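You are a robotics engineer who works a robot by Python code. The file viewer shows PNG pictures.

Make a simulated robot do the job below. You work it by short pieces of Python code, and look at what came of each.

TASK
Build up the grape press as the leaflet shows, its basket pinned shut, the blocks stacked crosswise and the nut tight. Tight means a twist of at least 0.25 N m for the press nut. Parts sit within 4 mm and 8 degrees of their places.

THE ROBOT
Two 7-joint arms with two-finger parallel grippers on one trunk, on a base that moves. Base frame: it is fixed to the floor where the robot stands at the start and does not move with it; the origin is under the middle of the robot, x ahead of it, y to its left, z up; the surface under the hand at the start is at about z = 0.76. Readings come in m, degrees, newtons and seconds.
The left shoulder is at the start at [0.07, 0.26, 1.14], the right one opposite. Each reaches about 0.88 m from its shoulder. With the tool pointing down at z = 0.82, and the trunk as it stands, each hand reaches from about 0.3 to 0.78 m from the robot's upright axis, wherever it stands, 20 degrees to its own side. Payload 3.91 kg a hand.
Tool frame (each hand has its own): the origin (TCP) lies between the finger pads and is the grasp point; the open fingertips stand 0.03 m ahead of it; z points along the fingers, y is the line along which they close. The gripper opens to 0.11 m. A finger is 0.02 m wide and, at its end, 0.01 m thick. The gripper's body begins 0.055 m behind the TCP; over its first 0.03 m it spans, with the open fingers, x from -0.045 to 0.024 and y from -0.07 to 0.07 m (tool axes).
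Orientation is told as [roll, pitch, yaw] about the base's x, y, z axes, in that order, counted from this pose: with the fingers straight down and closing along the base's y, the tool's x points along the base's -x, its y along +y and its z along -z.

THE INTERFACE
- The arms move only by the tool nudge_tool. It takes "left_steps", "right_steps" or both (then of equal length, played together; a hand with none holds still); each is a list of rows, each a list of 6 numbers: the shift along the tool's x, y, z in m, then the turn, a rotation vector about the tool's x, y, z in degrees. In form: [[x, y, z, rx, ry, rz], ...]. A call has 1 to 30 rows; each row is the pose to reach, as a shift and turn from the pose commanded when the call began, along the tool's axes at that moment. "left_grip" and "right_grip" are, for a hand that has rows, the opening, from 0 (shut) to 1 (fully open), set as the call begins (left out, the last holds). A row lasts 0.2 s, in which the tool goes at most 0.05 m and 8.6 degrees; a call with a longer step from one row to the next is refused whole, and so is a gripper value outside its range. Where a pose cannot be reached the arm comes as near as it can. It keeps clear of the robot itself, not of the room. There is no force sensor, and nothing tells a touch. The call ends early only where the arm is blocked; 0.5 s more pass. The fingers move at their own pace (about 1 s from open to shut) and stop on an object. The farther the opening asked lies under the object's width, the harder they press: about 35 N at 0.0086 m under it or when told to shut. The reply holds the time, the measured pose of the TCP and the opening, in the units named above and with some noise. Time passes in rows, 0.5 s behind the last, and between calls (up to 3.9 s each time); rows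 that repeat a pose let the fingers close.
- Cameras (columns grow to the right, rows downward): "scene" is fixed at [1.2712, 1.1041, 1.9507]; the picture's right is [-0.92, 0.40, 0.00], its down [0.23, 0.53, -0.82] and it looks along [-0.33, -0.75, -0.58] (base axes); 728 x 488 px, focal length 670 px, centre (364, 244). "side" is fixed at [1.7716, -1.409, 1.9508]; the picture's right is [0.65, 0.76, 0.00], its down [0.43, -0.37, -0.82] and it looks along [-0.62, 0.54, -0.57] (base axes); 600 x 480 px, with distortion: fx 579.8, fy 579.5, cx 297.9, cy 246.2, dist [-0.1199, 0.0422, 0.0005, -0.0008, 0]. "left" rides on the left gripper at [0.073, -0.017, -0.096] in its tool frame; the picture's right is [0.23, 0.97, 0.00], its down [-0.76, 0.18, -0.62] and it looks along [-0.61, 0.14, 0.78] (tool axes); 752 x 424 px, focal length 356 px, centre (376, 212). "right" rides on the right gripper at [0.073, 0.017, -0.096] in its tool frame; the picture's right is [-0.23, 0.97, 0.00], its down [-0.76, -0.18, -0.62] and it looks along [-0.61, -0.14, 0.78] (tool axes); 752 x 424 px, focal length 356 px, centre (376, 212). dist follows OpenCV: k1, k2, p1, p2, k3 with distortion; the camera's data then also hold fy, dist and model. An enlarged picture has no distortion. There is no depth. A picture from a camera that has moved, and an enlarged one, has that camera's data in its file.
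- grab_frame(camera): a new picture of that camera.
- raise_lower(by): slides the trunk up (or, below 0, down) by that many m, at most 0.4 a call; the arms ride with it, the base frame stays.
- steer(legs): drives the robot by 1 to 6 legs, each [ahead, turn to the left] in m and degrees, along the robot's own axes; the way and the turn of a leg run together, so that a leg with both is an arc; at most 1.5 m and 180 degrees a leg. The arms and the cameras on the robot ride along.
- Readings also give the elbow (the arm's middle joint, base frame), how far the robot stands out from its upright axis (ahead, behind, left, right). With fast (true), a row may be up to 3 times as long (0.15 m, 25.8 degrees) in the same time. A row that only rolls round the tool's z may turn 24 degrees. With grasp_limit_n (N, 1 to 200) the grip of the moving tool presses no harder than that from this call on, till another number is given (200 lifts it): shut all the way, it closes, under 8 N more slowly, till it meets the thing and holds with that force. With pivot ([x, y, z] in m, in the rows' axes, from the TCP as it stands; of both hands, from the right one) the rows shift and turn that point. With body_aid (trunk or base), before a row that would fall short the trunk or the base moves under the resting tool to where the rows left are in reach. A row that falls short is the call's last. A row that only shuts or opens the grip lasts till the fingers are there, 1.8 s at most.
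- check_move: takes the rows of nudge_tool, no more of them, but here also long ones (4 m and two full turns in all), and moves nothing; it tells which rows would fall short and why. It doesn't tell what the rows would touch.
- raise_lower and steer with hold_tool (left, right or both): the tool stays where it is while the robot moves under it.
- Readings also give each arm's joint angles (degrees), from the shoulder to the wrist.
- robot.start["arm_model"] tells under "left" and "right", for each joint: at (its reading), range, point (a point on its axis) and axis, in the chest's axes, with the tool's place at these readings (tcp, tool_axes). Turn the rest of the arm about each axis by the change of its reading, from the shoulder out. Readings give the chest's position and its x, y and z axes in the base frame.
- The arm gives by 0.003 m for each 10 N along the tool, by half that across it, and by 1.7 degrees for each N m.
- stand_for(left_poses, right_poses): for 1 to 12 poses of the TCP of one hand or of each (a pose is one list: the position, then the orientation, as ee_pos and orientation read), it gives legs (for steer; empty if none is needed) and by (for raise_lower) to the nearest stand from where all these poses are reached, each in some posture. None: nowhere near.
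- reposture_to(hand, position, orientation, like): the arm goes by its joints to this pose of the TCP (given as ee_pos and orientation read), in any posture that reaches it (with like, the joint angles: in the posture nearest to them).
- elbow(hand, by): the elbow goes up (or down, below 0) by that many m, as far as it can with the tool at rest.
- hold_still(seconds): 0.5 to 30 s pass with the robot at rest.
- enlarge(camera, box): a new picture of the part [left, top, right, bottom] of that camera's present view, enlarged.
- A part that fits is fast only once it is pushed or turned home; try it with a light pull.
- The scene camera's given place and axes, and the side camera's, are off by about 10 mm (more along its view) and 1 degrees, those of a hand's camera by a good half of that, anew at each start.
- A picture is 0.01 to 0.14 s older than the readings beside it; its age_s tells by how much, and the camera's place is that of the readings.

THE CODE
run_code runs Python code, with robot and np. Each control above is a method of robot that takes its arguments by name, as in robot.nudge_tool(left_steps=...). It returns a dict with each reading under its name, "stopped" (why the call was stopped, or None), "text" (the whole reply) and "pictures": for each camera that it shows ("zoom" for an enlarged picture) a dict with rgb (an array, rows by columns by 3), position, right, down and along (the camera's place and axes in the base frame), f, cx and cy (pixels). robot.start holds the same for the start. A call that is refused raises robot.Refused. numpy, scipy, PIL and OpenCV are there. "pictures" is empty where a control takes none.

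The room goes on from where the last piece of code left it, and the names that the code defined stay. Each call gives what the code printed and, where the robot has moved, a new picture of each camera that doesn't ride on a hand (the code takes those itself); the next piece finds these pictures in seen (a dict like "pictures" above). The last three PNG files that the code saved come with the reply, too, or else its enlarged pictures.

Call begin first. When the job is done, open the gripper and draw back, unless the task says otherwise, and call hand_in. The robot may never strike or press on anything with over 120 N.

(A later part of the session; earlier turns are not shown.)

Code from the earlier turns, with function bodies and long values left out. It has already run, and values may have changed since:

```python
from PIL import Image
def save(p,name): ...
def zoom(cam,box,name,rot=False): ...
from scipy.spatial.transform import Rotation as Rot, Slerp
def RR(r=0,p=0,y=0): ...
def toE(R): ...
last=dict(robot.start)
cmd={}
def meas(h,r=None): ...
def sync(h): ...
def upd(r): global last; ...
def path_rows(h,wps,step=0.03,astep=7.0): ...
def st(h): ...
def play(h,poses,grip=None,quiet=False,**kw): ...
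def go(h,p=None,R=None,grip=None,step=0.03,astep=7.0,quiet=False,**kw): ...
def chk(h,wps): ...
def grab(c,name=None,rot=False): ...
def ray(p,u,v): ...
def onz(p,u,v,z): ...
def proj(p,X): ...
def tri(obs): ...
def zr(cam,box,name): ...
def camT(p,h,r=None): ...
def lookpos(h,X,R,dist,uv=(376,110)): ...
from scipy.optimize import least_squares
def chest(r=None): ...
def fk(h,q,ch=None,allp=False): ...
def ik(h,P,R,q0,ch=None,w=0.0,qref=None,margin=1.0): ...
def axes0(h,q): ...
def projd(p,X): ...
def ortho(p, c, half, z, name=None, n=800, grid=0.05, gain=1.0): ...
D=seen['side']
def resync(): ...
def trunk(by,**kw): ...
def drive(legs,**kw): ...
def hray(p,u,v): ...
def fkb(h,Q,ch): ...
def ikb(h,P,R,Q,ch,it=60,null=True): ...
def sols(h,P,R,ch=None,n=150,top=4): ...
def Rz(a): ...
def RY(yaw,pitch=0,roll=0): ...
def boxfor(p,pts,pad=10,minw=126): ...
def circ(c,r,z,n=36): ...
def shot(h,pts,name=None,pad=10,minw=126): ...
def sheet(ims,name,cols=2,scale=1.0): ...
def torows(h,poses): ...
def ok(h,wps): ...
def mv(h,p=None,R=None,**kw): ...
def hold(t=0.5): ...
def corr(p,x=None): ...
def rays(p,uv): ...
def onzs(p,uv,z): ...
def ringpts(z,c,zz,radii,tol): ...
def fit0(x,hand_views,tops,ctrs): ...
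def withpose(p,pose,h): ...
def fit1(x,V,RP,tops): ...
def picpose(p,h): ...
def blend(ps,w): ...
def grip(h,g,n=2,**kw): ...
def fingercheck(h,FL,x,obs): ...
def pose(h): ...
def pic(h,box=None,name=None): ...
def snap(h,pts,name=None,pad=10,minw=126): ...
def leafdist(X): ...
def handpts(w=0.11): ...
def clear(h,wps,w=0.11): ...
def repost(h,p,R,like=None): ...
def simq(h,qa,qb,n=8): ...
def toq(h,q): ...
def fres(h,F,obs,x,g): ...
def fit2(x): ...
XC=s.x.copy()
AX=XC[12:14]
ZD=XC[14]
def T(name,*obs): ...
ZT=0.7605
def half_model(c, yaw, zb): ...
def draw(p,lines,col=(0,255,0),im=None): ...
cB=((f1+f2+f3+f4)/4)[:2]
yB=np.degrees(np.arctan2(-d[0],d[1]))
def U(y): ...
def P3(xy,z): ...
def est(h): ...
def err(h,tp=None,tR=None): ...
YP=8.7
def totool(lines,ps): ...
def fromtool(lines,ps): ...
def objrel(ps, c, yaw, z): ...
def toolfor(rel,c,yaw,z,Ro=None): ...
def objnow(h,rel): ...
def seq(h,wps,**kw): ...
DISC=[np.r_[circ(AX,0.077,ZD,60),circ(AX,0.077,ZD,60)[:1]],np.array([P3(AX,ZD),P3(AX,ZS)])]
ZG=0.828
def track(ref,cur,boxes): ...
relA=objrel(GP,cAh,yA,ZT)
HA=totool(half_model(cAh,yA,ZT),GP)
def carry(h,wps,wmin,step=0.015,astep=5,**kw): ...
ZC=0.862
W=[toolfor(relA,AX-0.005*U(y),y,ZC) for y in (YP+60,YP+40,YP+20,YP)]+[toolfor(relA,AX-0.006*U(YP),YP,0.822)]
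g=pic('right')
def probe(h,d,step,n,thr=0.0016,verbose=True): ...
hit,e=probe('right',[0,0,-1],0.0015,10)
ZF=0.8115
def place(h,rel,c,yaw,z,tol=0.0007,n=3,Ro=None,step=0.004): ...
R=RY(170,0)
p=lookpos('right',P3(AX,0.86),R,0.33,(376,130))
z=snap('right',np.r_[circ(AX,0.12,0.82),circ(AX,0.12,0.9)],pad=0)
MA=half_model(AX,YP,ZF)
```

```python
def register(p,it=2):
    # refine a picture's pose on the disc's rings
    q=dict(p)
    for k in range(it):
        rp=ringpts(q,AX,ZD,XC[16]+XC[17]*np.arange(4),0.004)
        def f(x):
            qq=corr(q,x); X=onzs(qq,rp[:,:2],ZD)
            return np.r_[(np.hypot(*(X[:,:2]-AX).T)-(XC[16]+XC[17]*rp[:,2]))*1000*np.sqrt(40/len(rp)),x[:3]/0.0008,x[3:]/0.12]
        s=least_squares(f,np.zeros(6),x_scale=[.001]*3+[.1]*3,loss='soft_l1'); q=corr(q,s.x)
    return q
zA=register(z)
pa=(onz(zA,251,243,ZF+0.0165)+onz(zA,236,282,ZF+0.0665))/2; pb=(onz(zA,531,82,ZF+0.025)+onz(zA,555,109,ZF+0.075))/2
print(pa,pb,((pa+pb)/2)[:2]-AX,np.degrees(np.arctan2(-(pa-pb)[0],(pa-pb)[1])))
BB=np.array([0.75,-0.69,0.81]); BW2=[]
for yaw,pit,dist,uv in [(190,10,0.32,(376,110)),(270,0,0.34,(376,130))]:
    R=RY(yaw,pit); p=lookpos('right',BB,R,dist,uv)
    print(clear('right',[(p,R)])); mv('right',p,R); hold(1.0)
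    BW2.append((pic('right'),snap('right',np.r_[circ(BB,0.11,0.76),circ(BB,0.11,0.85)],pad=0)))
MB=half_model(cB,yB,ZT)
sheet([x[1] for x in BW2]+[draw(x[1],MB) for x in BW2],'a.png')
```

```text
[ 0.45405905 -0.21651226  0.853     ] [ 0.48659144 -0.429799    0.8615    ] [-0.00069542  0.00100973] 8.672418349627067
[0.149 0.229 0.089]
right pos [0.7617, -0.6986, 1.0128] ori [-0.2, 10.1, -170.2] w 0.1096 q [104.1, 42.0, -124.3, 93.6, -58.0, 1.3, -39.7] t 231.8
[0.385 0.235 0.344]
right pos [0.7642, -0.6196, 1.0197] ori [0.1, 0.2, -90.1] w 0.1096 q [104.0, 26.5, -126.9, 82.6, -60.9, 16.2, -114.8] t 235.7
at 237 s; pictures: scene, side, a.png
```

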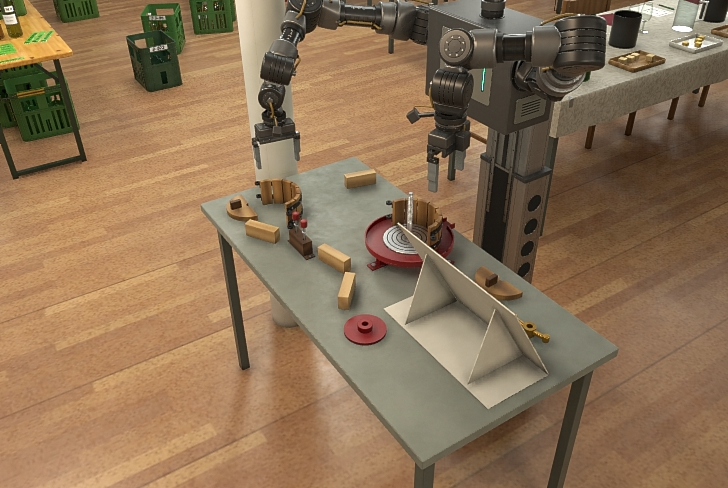

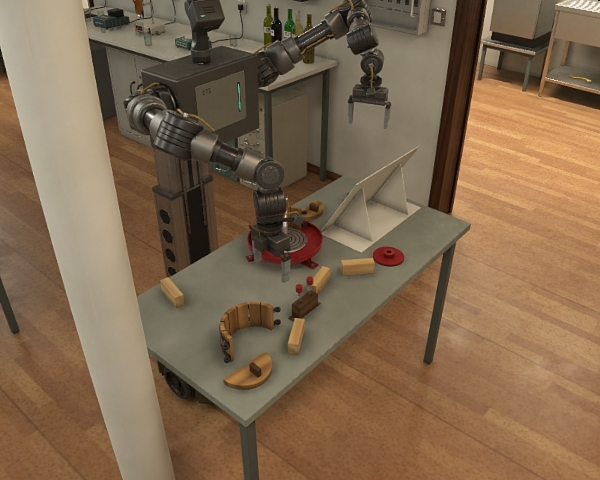

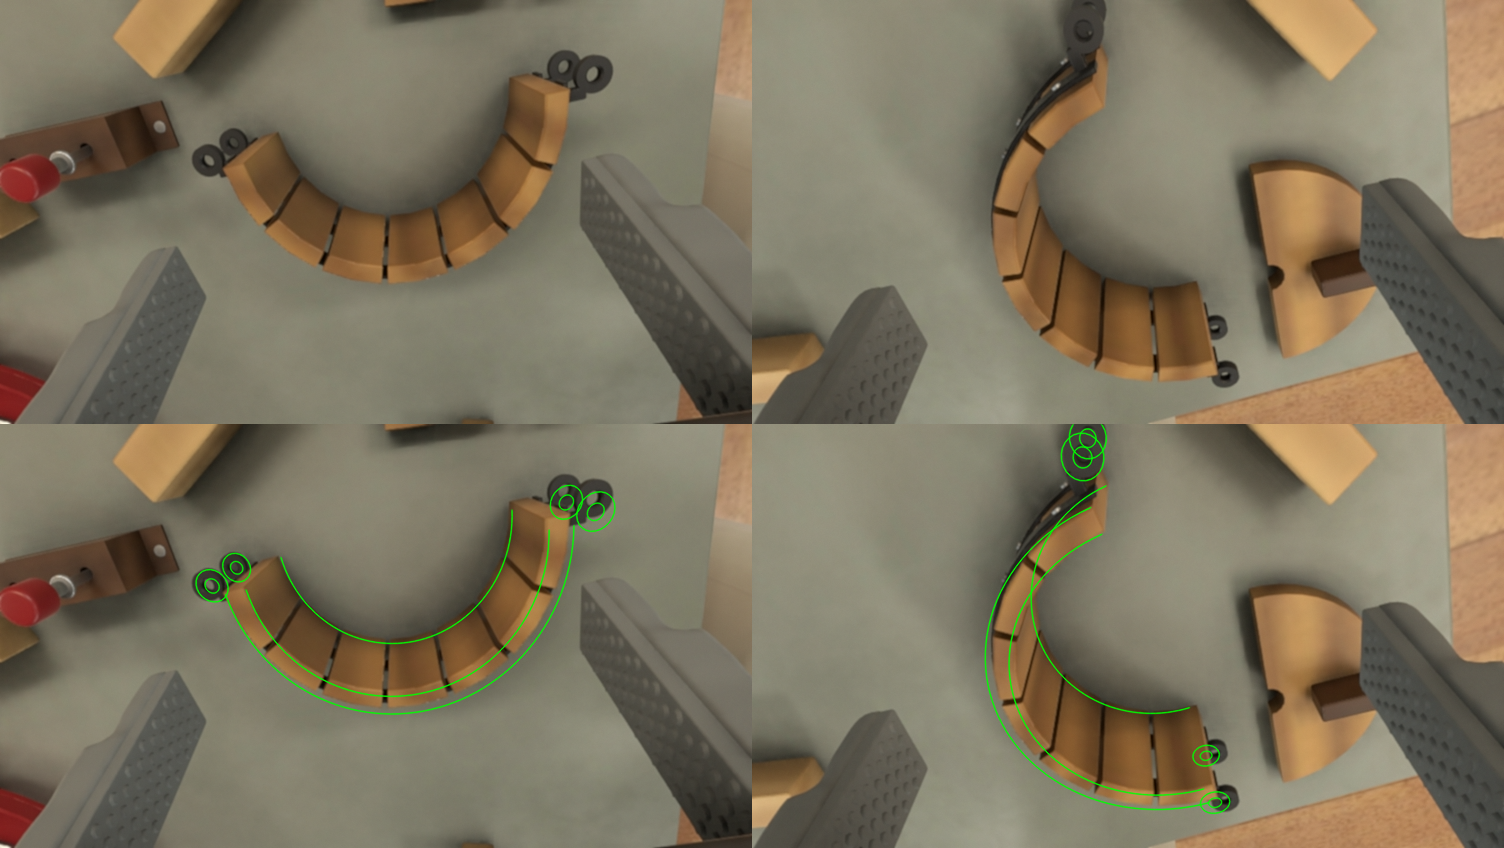

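```python
z0,z1=BW2[0][1],BW2[1][1]
pa=(onz(z0,234,142,ZT+0.0165)+onz(z0,208,160,ZT+0.0665)+onz(z1,332,30,ZT+0.0665))/3
pb=(onz(z0,565,67,ZT+0.025)+onz(z0,594,74,ZT+0.075)+onz(z1,474,374,ZT+0.075))/3
cB=((pa+pb)/2)[:2]; d=pa-pb; yB=np.degrees(np.arctan2(-d[0],d[1])); print(cB,yB,np.linalg.norm(d[:2])/2)
MB=half_model(cB,yB,ZT)
gB=cB-0.0866*U(yB); RB=RY(yB+270)
I0=(np.zeros(3),np.eye(3))
def fine(h,p,R,tol=0.0007,n=3,step=0.01):
    mv(h,p,R,step=step,quiet=True)
    for i in range(n):
        hold(); e=est(h)[0]-p
        if np.linalg.norm(e[:2])<tol: break
        go(h,cmd[h][0]-0.6*np.r_[e[:2],0],R,quiet=True)
    err(h,p,R)
mv('right',P3(gB,0.95),RB,grip=0.42)
mv('right',P3(gB,0.89),RB,step=0.015); hold(); p0=pic('right')
fine('right',P3(gB,ZG),RB); pre=pic('right')
print(grip('right',0.0,6)); hold(); err('right',P3(gB,ZG))
g0=pic('right'); GP=blend([g0['pose'],pre['pose']],(1,1))
cBh=GP[0][:2]+0.0866*U(yB)+((cB-GP[0][:2])@U(yB+90))*U(yB+90); print(cBh,cB)
relB=objrel(GP,cBh,yB,ZT); HB=totool(half_model(cBh,yB,ZT),GP)
mv('right',cmd['right'][0]+[0,0,0.015],step=0.005); hold(2); g1=pic('right')
sheet([draw(p0,MB),draw(pre,MB),draw(g0,fromtool(HB,g0['pose'])),draw(g1,fromtool(HB,g1['pose']))],'a.png')
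```

```text
[ 0.77092302 -0.6986705 ] 9.367031412444163 0.10775559205699468
right pos [0.6858, -0.7126, 0.9502] ori [0.1, 0.1, -80.4] w 0.0459 q [96.6, 44.1, -124.9, 99.1, -59.1, 0.1, -127.0] t 238.2
right pos [0.685, -0.7135, 0.8904] ori [0.1, 0.2, -80.4] w 0.0459 q [87.5, 43.0, -121.9, 93.0, -56.4, -3.5, -131.0] t 239.6
  err mm [0.7 0.1 0.3] deg [ 0.18 -0.07  0.17] w 0.0459
0.0118
  err mm [ 0.4 -0.1  0.6] deg [0.17 0.05 0.11] w 0.0118
[ 0.77142767 -0.69858725] [ 0.77092302 -0.6986705 ]
right pos [0.6864, -0.7128, 0.8431] ori [-0.2, 0.2, -80.6] w 0.0118 q [81.5, 40.5, -122.1, 86.7, -52.1, -4.2, -134.0] t 248.4
at 250 s; pictures: scene, side, a.png
```

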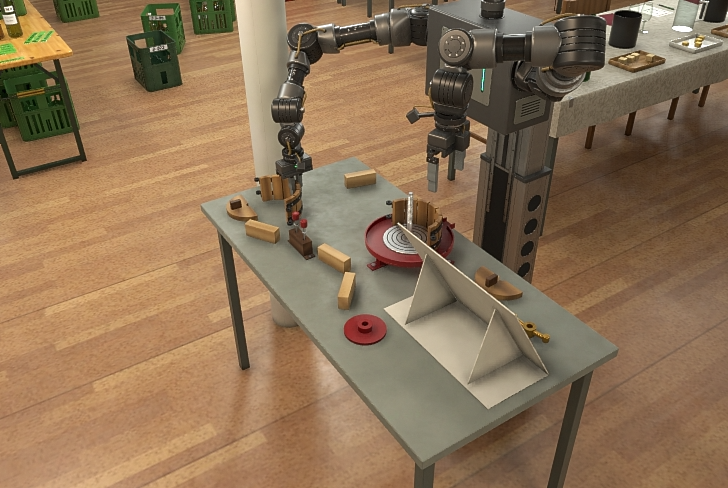

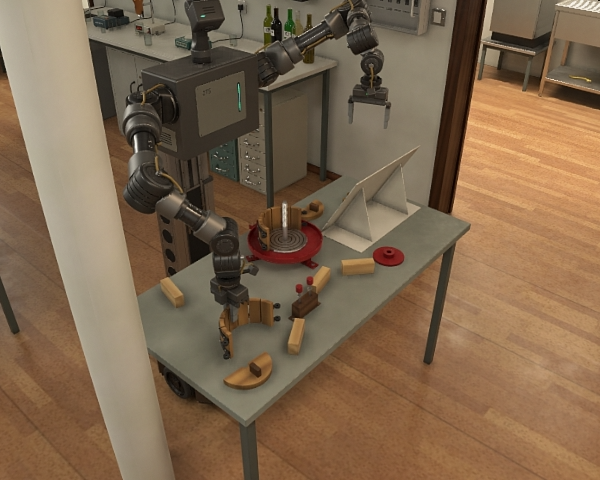

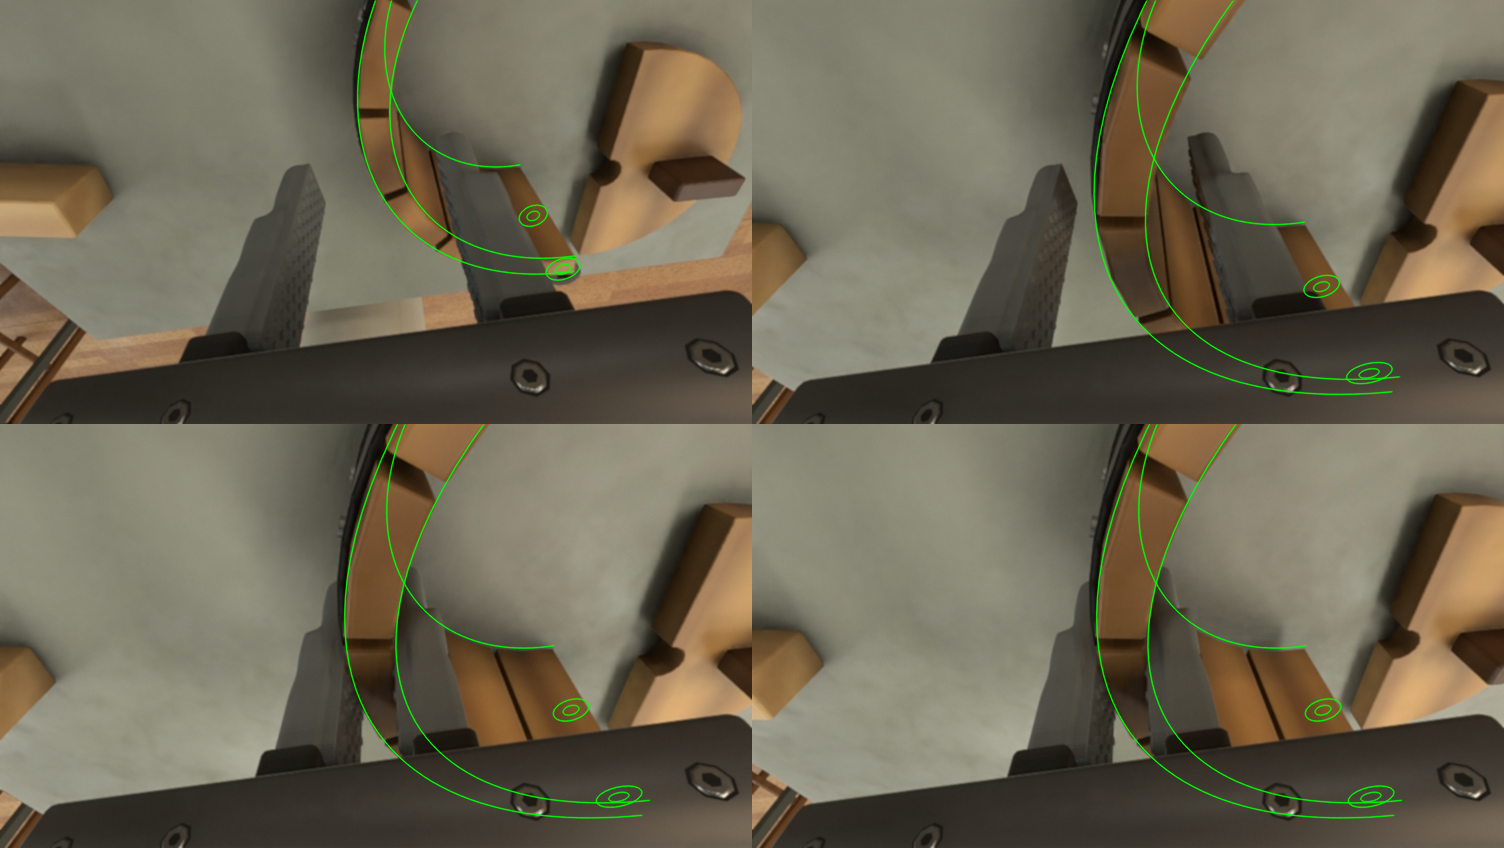

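```python
YB=YP-180
cm=(0.60,-0.645)
W=[toolfor(relB,cB-[0.03,0],yB,0.80),toolfor(relB,cm,yB-20,0.81),toolfor(relB,cm,yB-70,0.81),toolfor(relB,cm,yB-125,0.81),toolfor(relB,cm,YB,0.81),toolfor(relB,cm,YB,0.855),
   toolfor(relB,AX+0.05*U(YP)-0.2*U(YP+90),YB,0.855),toolfor(relB,AX+0.042*U(YP)-0.1*U(YP+90),YB,0.855),toolfor(relB,AX+0.042*U(YP),YB,0.855)]
print(clear('right',W,0.012))
X=np.concatenate(half_model(AX+0.042*U(YP),YB,0.855)); print(leafdist(X).min())
carry('right',W[:7],0.008)
zoom('side',[220,180,350,330],'b.png')
```

```text
[0.09  0.248 0.046]
0.04249029164793192
right pos [0.6349, -0.4991, 0.9233] ori [0.0, 0.3, 99.2] w 0.0118 q [84.5, 19.1, -108.2, 98.1, -71.1, -7.9, 78.4] t 265.6
at 266 s; pictures: scene, side, b.png
```

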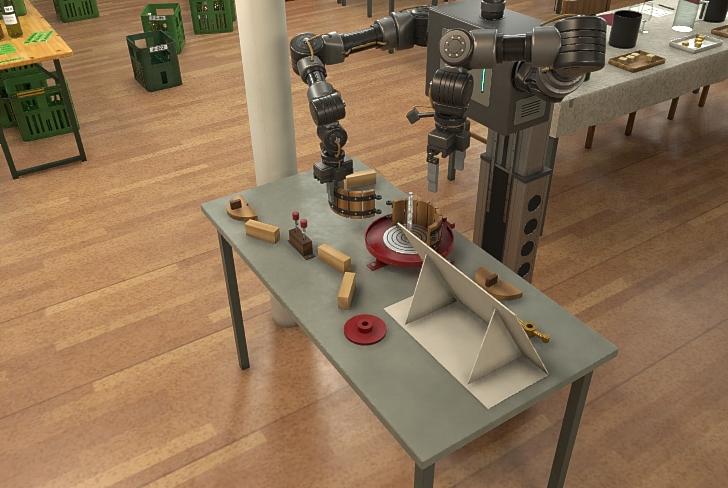

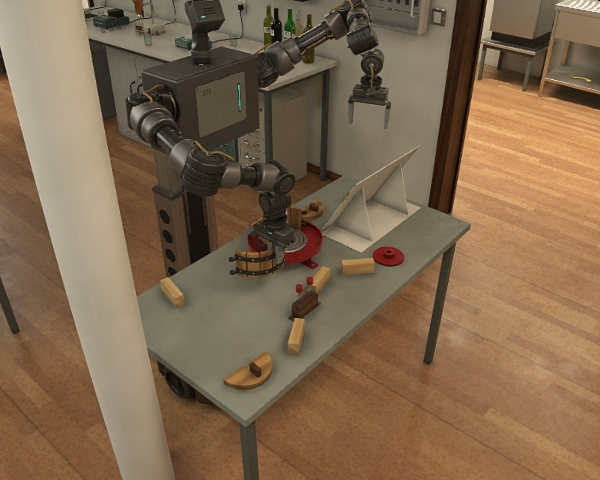

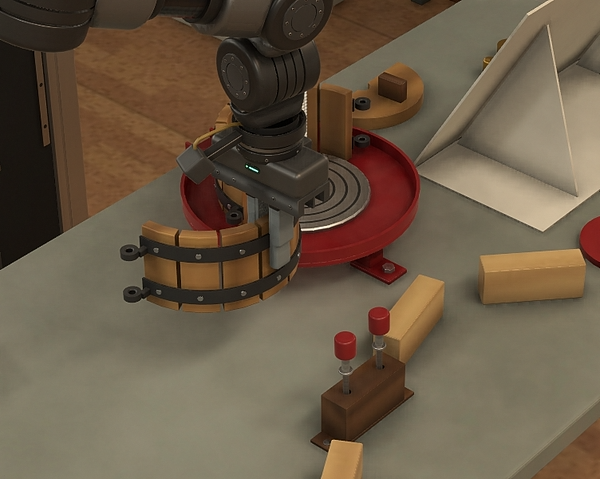

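```python
carry('right',W[7:]+[toolfor(relB,AX+0.026*U(YP),YB,0.853),toolfor(relB,AX+0.025*U(YP),YB,0.818)],0.008,step=0.01)
hold(); print(objnow('right',relB))
EP=P3(AX+0.1075*U(YP+90),0.855); EM=P3(AX-0.1075*U(YP+90),0.855)
for yaw,pit,dist in [(280,-25,0.25),(270,-20,0.27),(260,-15,0.27),(290,-20,0.27)]:
    R=RY(yaw,pit); p=lookpos('left',EP,R,dist,(376,150)); W2=[(P3((0.5,-0.04),1.17),RY(200)),(P3(p[:2],1.12),R),(p,R)]
    print(yaw,p.round(3),clear('left',W2),ok('left',W2))
```

```text
right pos [0.5819, -0.3056, 0.8852] ori [0.1, 0.3, 99.2] w 0.0118 q [80.0, -11.3, -111.9, 73.3, -68.4, -3.8, 85.6] t 272.6
(array([ 0.49571684, -0.31960619,  0.81766031]), array([ 8.20709526e-02, -7.09841636e-02, -1.70987206e+02]))
280 [ 0.429 -0.129  0.948] [0.053 0.877 0.177] True
270 [ 0.443 -0.12   0.969] [0.051 0.873 0.179] True
260 [ 0.459 -0.129  0.977] [0.045 0.85  0.164] True
CHECK: left hand would fall short: row 9, 10, 11 (row 9: joint 3, 4 at its end (1 is at the shoulder); short by 0.029 m and 19.0 degrees; another posture of the arm reaches the last pose; with body_aid the robot looks for a place from which the rows are in reach)
290 [ 0.41  -0.13   0.969] [0.082 0.879 0.182] False
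at 273 s; pictures: scene, side
```

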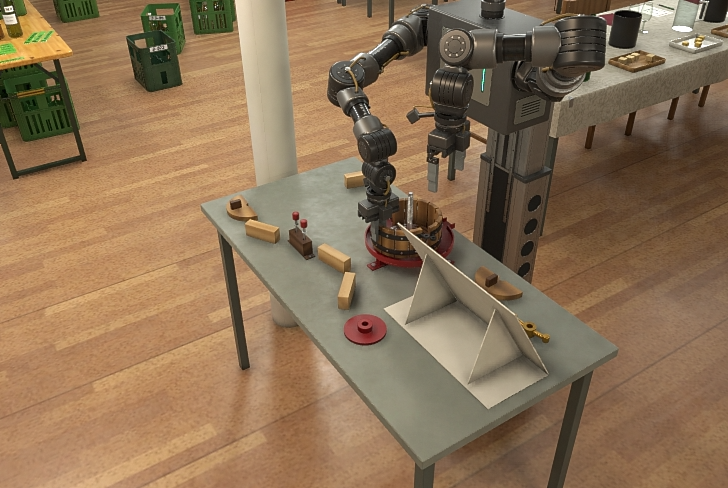

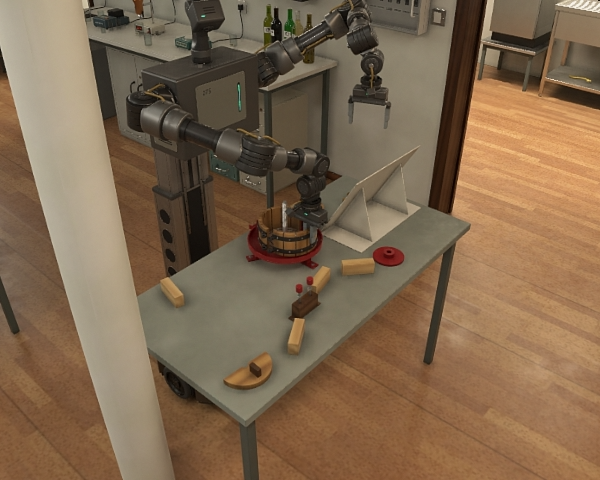

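```python
R=RY(280,-25); p=lookpos('left',EP,R,0.26,(376,150)); W2=[(P3((0.5,-0.04),1.17),RY(200)),(P3(p[:2],1.12),R),(p,R)]
seq('left',W2); hold()
def viewP(name):
    z=snap('left',[EP+[0,0,-0.045],EP+[0.03,0,0.05],EP+[-0.02,0,0.05]],pad=5,minw=126); 
    if name: save(z,name)
    return z
zl=viewP('a.png')
o,e=objnow('right',relB); MBn=half_model(o[:2],e[2],o[2]); MA=half_model(AX+[-0.0007,0.001],8.67,ZF)
Image.fromarray(draw(zl,MA+MBn)).save('c.png')
uv=projd(D,EM)[0]; print(uv)
zoom('side',[225,195,325,275],'b.png')
```

```text
left pos [0.4284, -0.1219, 0.9558] ori [0.1, -25.0, -80.4] w 0.11 q [92.1, 59.4, -126.8, 132.5, -38.4, -11.2, 61.2] t 282.5
[269.45053724 241.60643   ]
at 283 s; pictures: scene, side, a.png, c.png, b.png
```

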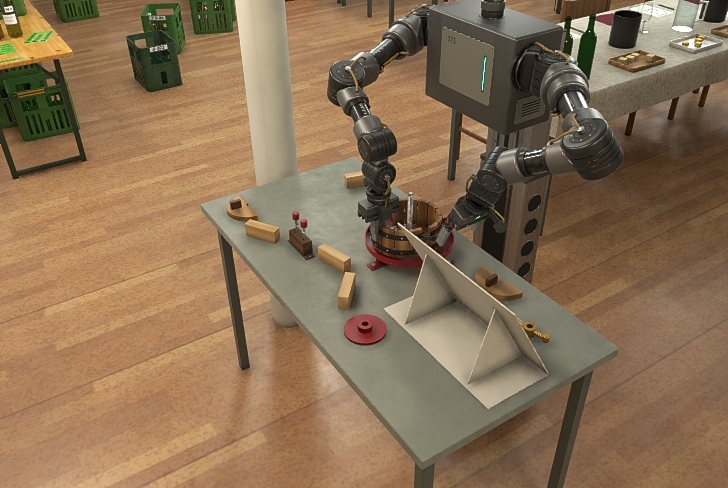

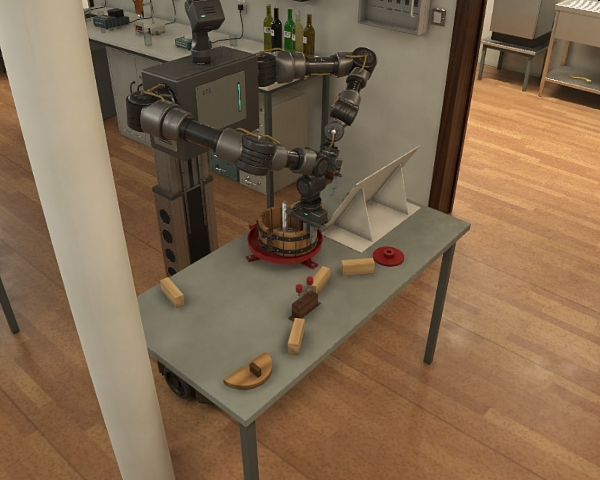

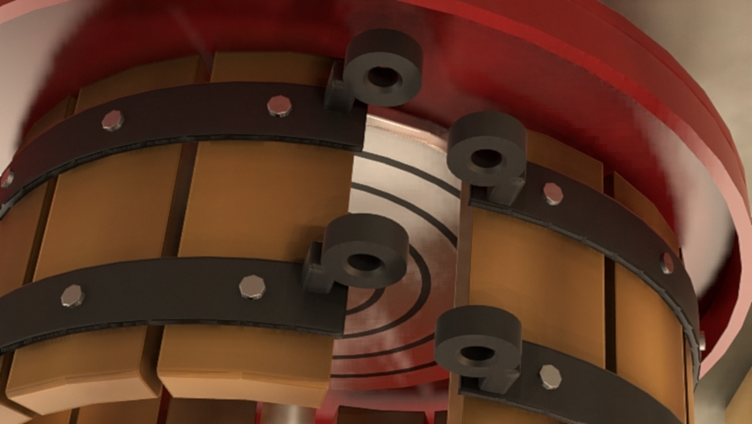

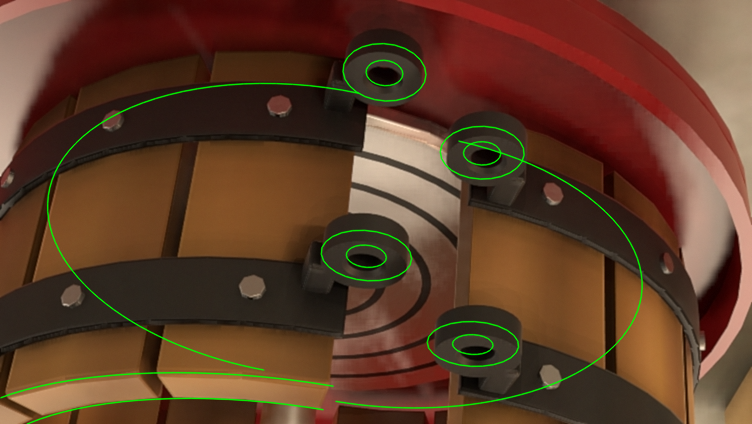

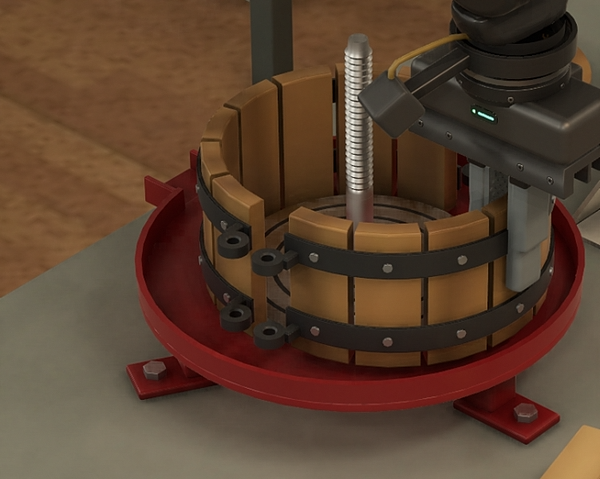

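```python
go('right',cmd['right'][0]-[0,0,0.003],quiet=True)
hit,e=probe('right',[0,0,-1],0.001,8,thr=0.0014); print(hit,objnow('right',relB))
zl=viewP('a.png'); zoom('side',[235,205,305,265],'b.png')
```

```text
cmd [ 0.5813 -0.3072  0.8819] err [-0.5  0.2 -0.3] [-0.03  0.05  0.27] 0.0118
  cmd [ 0.5813 -0.3072  0.8809] err [-0.3  1.4 -1. ] [-0.04  0.03  0.24] 0.0118
  cmd [ 0.5813 -0.3072  0.8799] err [-0.5  1.4  0.1] [-0.03  0.03  0.25] 0.0118
  cmd [ 0.5813 -0.3072  0.8789] err [-0.5  1.8  0.6] [-0.05  0.04  0.24] 0.0118
  cmd [ 0.5813 -0.3072  0.8779] err [ 0.   2.2 -0.1] [0.07 0.04 0.26] 0.0118
  cmd [ 0.5813 -0.3072  0.8769] err [0.2 1.6 1. ] [ 0.04 -0.05  0.25] 0.0118
  cmd [ 0.5813 -0.3072  0.8759] err [0.7 1.3 3.2] [ 0.05 -0.05  0.24] 0.0118
True (array([ 0.49651459, -0.31936481,  0.8110676 ]), array([-4.15349079e-02,  6.07169657e-02, -1.71057774e+02]))
at 288 s; pictures: scene, side, a.png, b.png
```

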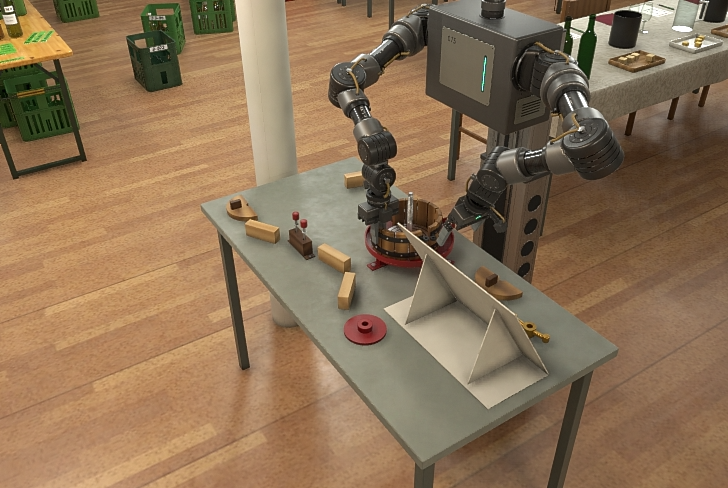

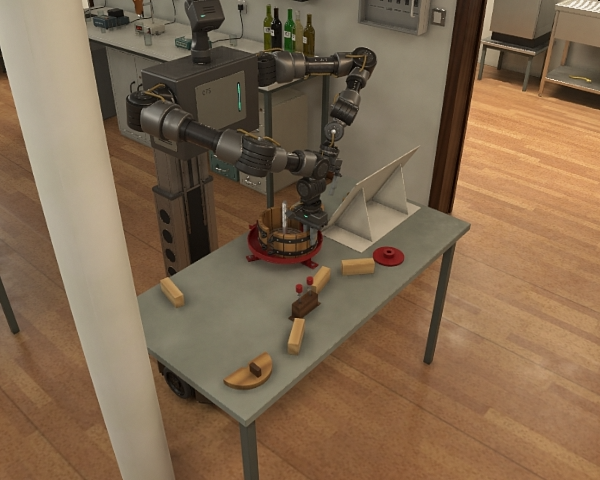

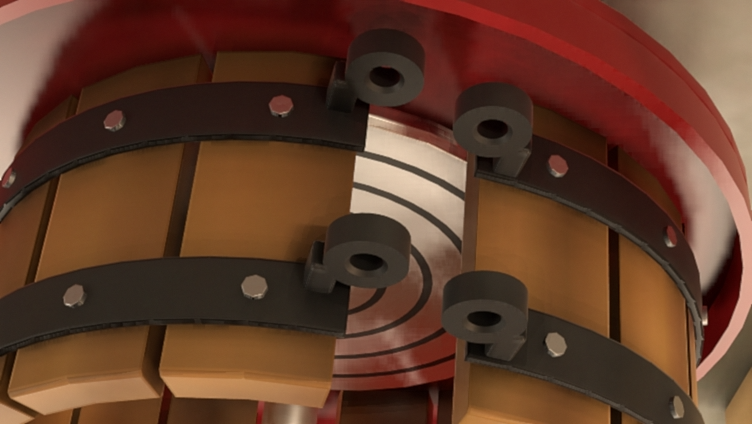

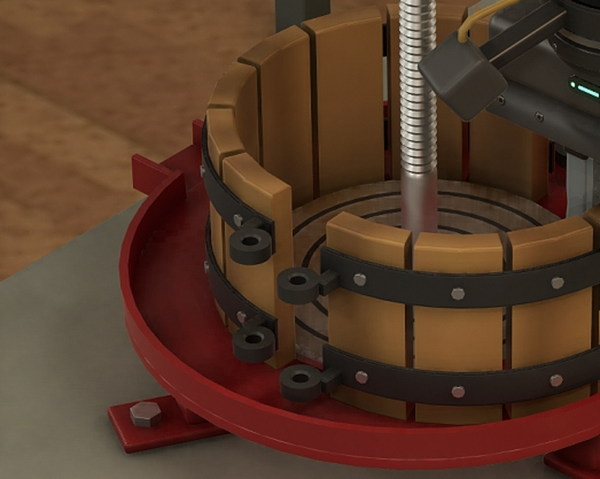

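```python
p,R=cmd['right']; go('right',P3(p,0.8780),R,quiet=True)
uu=np.r_[U(YP),0]; vv=np.r_[U(YP+90),0]
go('right',cmd['right'][0]-0.014*uu,step=0.0015,quiet=True); hold(); print(objnow('right',relB)); err('right')
zl=viewP('a.png'); zoom('side',[235,205,305,265],'b.png')
```

```text
(array([ 0.4815873 , -0.32239025,  0.80973732]), array([-8.35149549e-02, -1.86914494e-02, -1.71082075e+02]))
  err mm [-0.3  0.3 -0.4] deg [0.08 0.03 0.22] w 0.0118
at 291 s; pictures: scene, side, a.png, b.png
```

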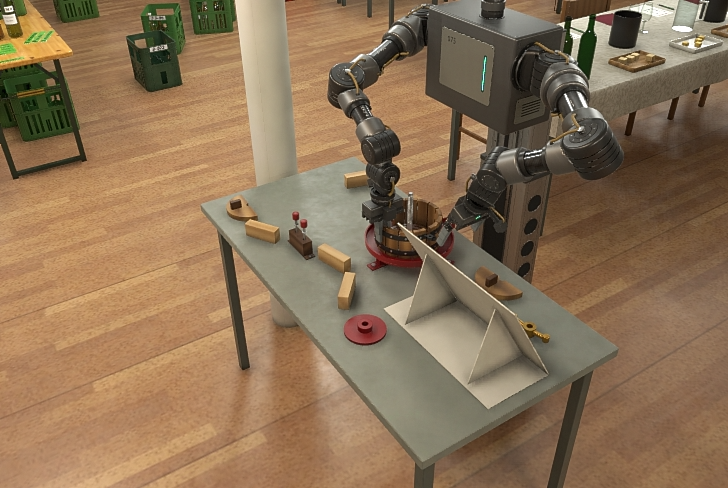

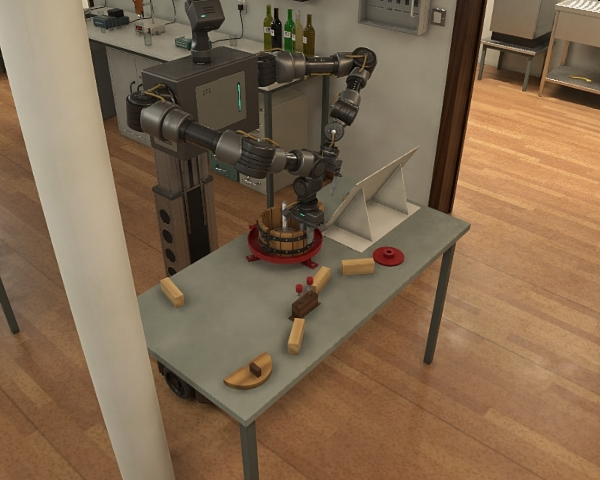

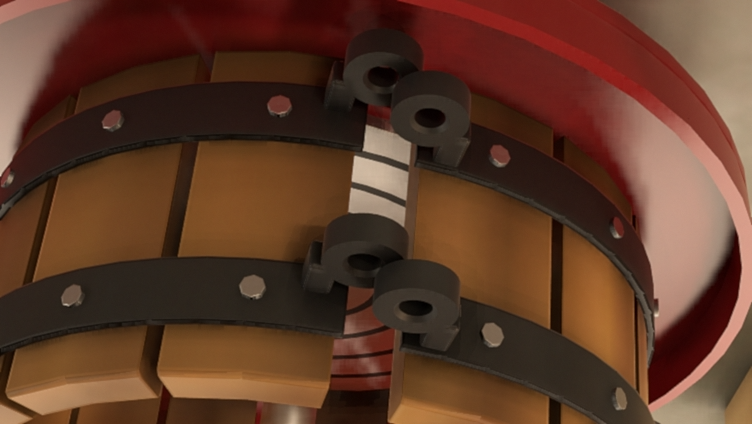

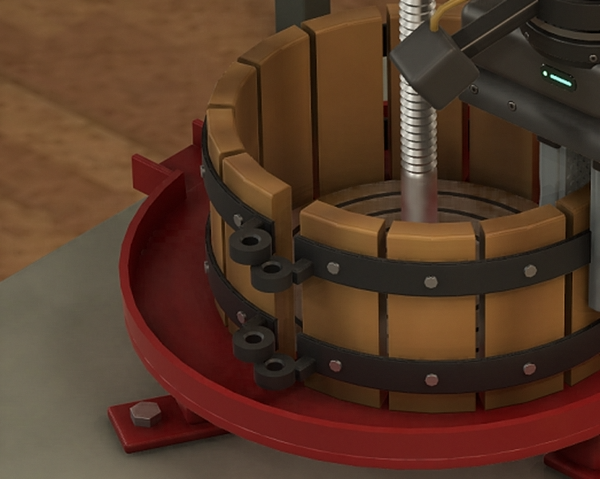

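```python
go('right',cmd['right'][0]-0.0095*uu,step=0.001,quiet=True); hold(); print(objnow('right',relB)); err('right')
zl=viewP('a.png'); zoom('side',[245,222,295,262],'b.png')
```

```text
(array([ 0.47319078, -0.32349787,  0.81002355]), array([-6.39637647e-02, -1.20887104e-01, -1.71088357e+02]))
  err mm [ 0.8  0.7 -0.2] deg [0.04 0.13 0.21] w 0.0118
at 294 s; pictures: scene, side, a.png, b.png
```

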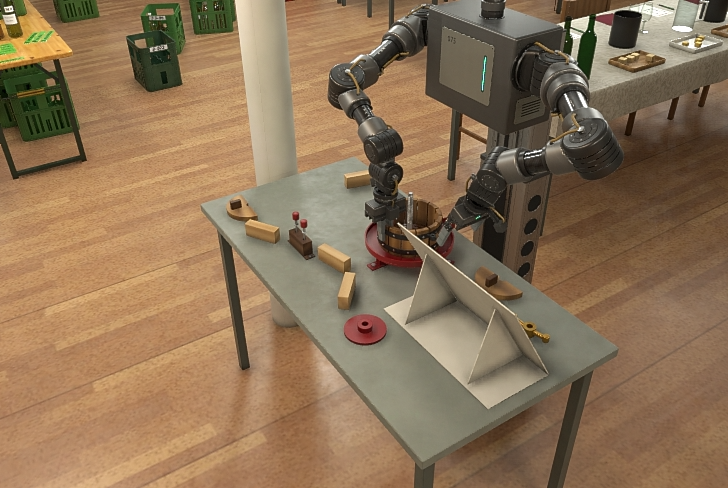

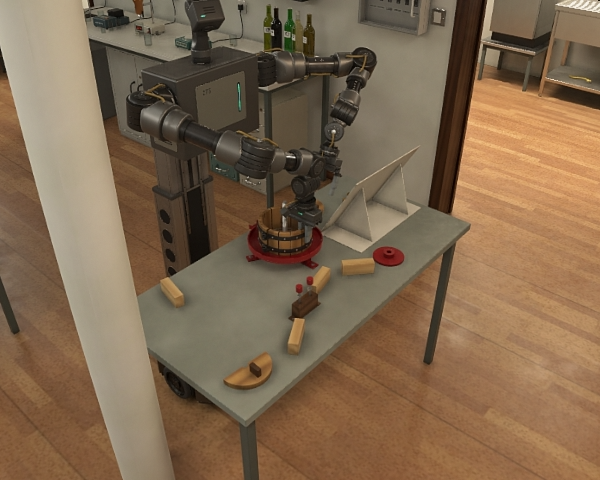

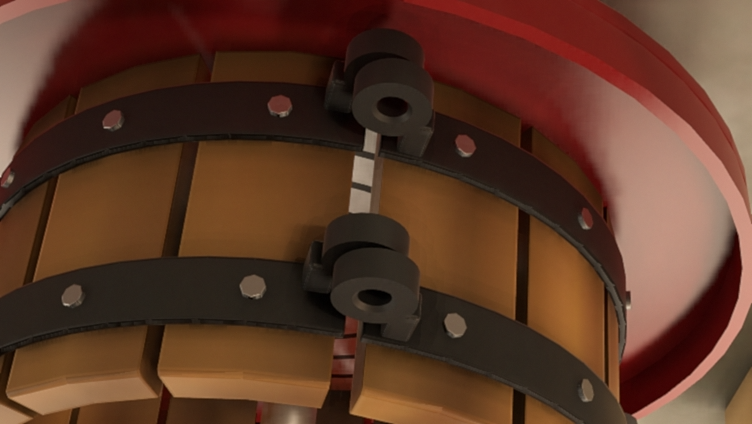

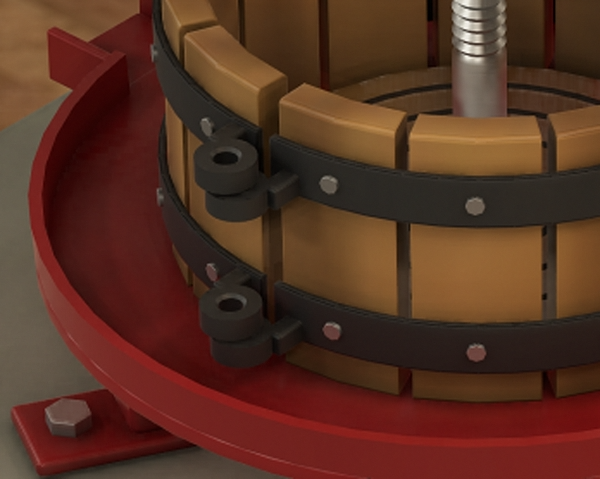

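```python
go('right',cmd['right'][0]-0.0025*uu,step=0.0007,quiet=True); hold(); print(objnow('right',relB)); err('right')
zl=viewP('a.png'); zoom('side',[245,222,295,262],'b.png')
```

```text
(array([ 0.46971196, -0.32303615,  0.80975453]), array([-2.37576535e-02, -7.88519897e-02, -1.71105079e+02]))
  err mm [-0.3  1.6 -0.4] deg [0.01 0.08 0.19] w 0.0118
at 295 s; pictures: scene, side, a.png, b.png
```

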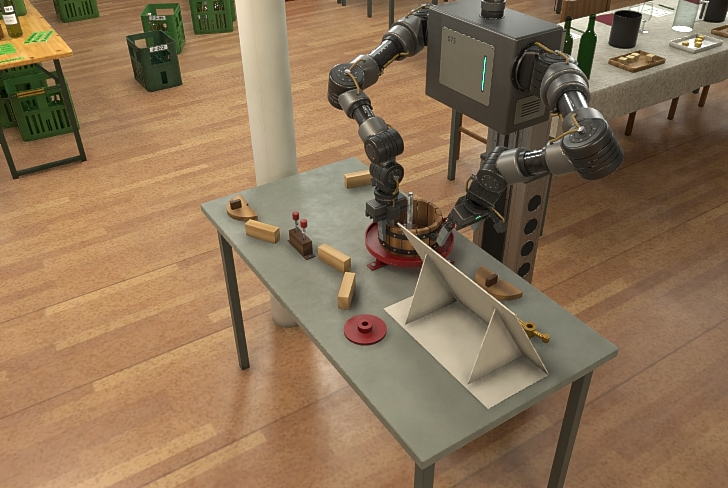

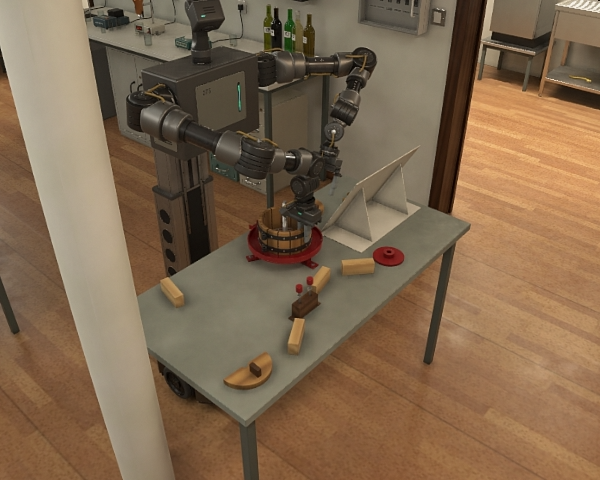

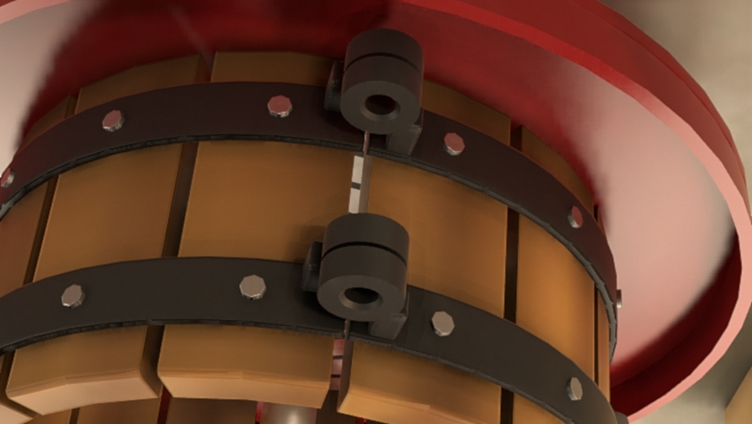

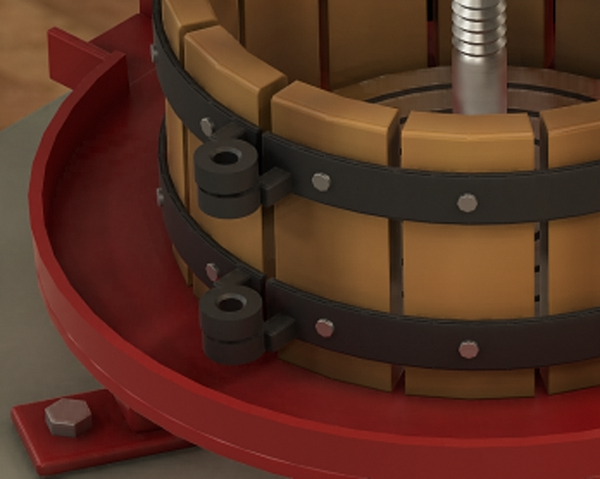

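```python
print(grip('right',0.22,4))
mv('right',cmd['right'][0]+[0,0,0.07],step=0.008)
mv('right',cmd['right'][0]+[0.01,-0.02,0.08],step=0.02,grip=1)
zl=viewP('a.png'); zoom('side',[245,222,295,262],'b.png')
PN=np.array([0.755,-0.52,0.85]); PV=[]
for yaw,pit,dist,uv in [(100,-10,0.25,(376,140)),(190,0,0.25,(376,140)),(280,-15,0.25,(376,140)),(350,-25,0.25,(376,140))]:
    R=RY(yaw,pit); p=lookpos('right',PN,R,dist,uv); p[2]=max(p[2],0.96)
    c=clear('right',[(p,R)]); print(p.round(3),c)
    if c.min()<0.035 or not ok('right',[(p,R)]): continue
    mv('right',p,R); hold(1.0)
    PV.append(snap('right',np.r_[circ(PN,0.05,0.76),circ(PN,0.05,0.91)],pad=0))
sheet(PV,'c.png')
```

```text
0.0242
right pos [0.5554, -0.3083, 0.9484] ori [0.0, 0.2, 98.6] w 0.0242 q [88.4, -10.2, -109.8, 86.9, -70.6, -0.6, 97.7] t 298.8
right pos [0.5646, -0.3305, 1.0287] ori [-0.1, 0.1, 99.1] w 0.1096 q [101.2, -6.6, -109.9, 96.6, -67.8, 8.6, 102.9] t 300.3
[ 0.757 -0.58   0.968] [0.14  0.316 0.047]
right pos [0.756, -0.58, 0.969] ori [0.0, -10.1, 100.0] w 0.1096 q [95.3, 27.6, -121.8, 79.9, -53.5, 15.7, 54.2] t 303.1
[ 0.794 -0.522  0.977] [0.314 0.325 0.295]
right pos [0.7918, -0.5214, 0.9758] ori [-0.1, -0.2, -169.7] w 0.1096 q [96.6, 9.5, -129.8, 63.1, -57.1, 22.8, -33.4] t 307.2
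[ 0.751 -0.45   0.962] [0.188 0.421 0.22 ]
right pos [0.7505, -0.4494, 0.9613] ori [0.1, -15.0, -79.9] w 0.1096 q [99.2, -11.8, -147.6, 62.9, -53.3, 29.1, -103.8] t 311.2
[ 0.67  -0.496  0.96 ] [0.187 0.437 0.133]
right pos [0.6702, -0.4958, 0.9604] ori [0.1, -25.0, -9.9] w 0.1096 q [100.3, 6.8, -131.0, 109.2, -61.0, -24.4, -150.6] t 314.8
at 316 s; pictures: scene, side, a.png, b.png, c.png
```

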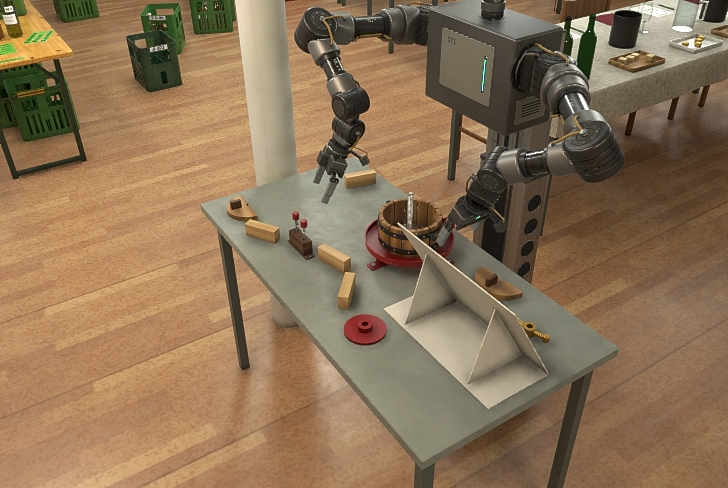

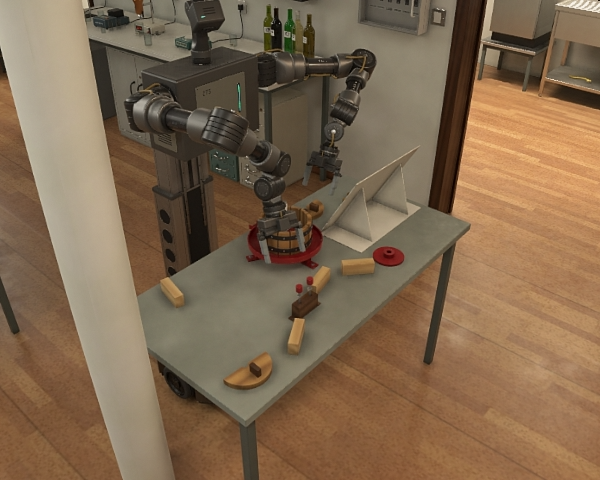

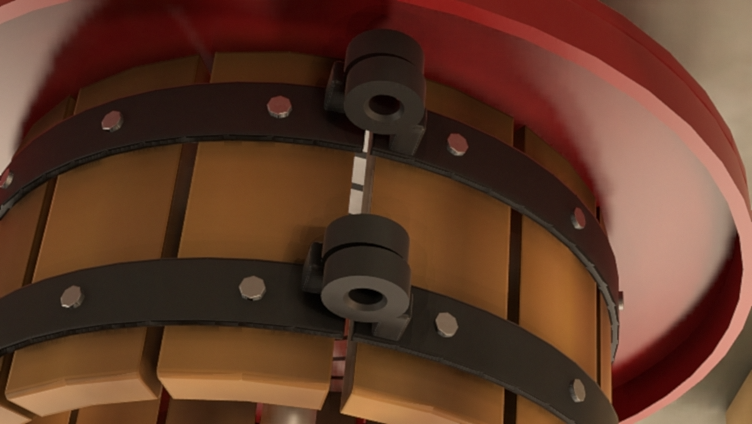

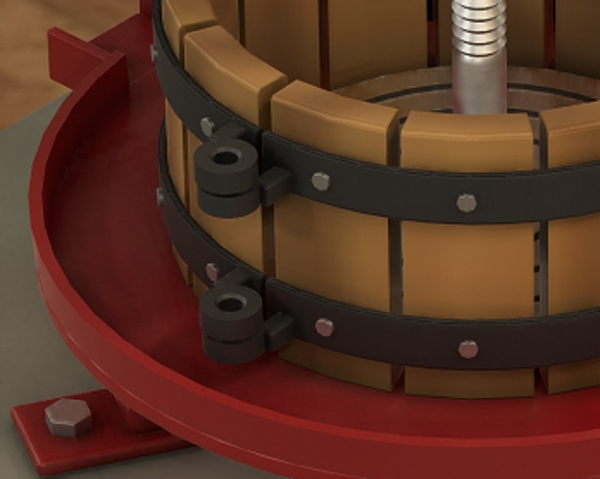

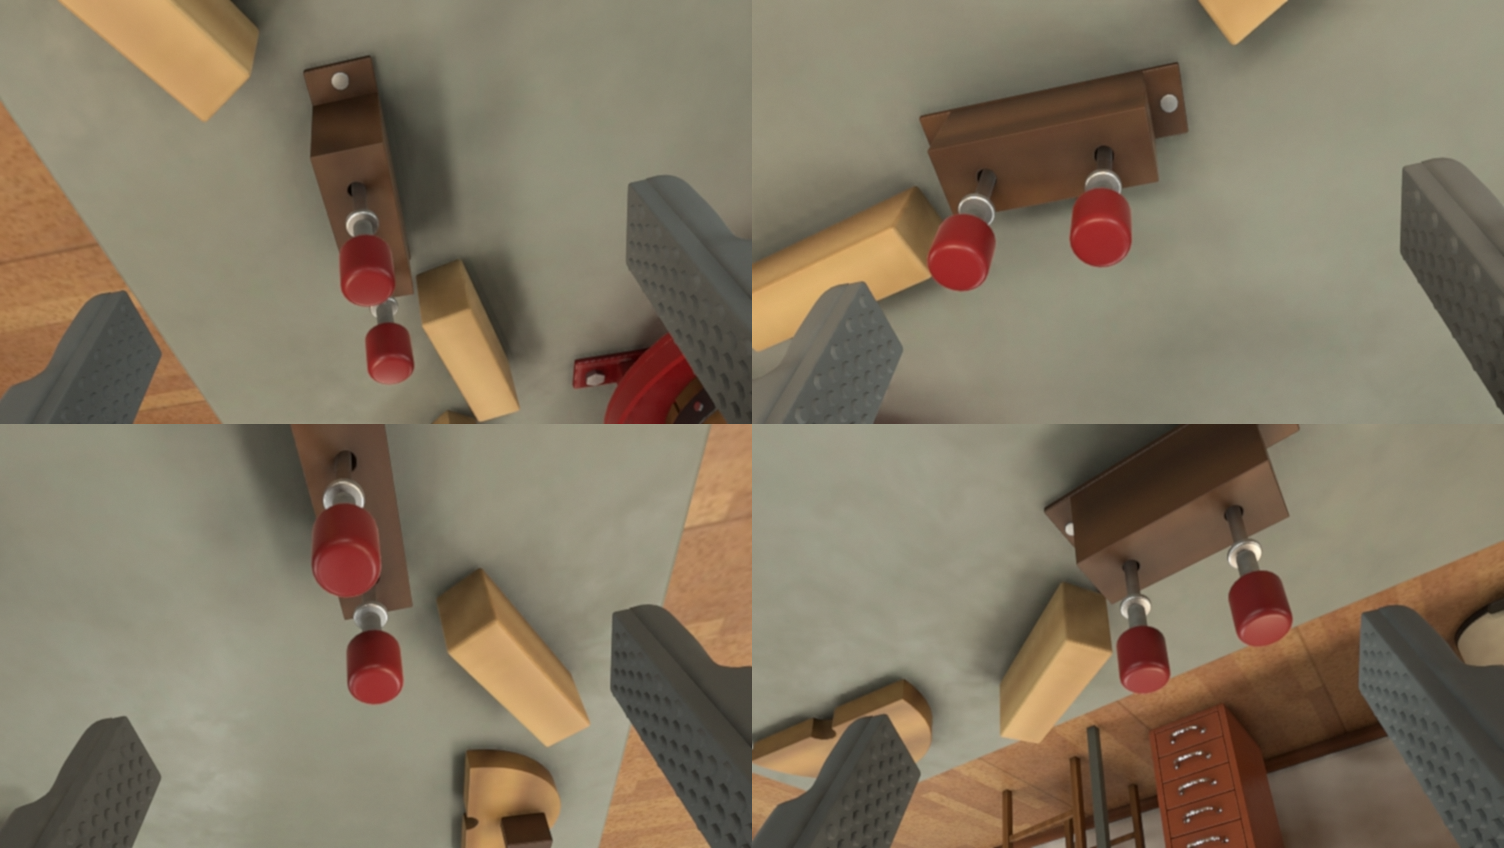

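```python
v=PV
h1=T('head1',(v[0],367,286),(v[1],349,242),(v[2],375,262),(v[3],393,253))
h2=T('head2',(v[0],391,368),(v[1],208,266),(v[2],346,146),(v[3],514,204))
c1=T('col1',(v[0],362,224),(v[1],351,184),(v[2],371,193),(v[3],384,184))
c2=T('col2',(v[0],384,309),(v[1],225,208),(v[2],343,73),(v[3],493,130))
T('hole1',(v[0],358,189),(v[1],352,154),(v[3],379,142));T('hole2',(v[1],235,176),(v[2],346,37),(v[3],482,87))
o,d=ray(v[1],349,242); dist=(h1-o)@v[1]['along']; print('head dia',61/v[1]['f']*(dist+0.004),'collar',36/v[1]['f']*((c1-o)@v[1]['along']),'shaft',17/v[1]['f']*((c1-o)@v[1]['along']+0.01))
zoom('side',[280,268,335,323],'b.png')
```

```text
head1 [ 0.7569 -0.5105  0.8756] [0.0011, 0.0009, 0.0002, 0.0004]
head2 [ 0.7501 -0.4614  0.8757] [0.0006, 0.0009, 0.0003, 0.0008]
col1 [ 0.7585 -0.5102  0.8371] [0.0002, 0.0001, 0.0004, 0.0002]
col2 [ 0.7512 -0.4604  0.8369] [0.0008, 0.0008, 0.0008, 0.0003]
hole1 [ 0.7595 -0.51    0.8112] [0.0001, 0.0002, 0.0002]
hole2 [ 0.7527 -0.4605  0.8104] [0.0004, 0.0003, 0.0003]
head dia 0.020470646984535688 collar 0.013474488686006486 shaft 0.006624692790460209
at 316 s; pictures: b.png
```

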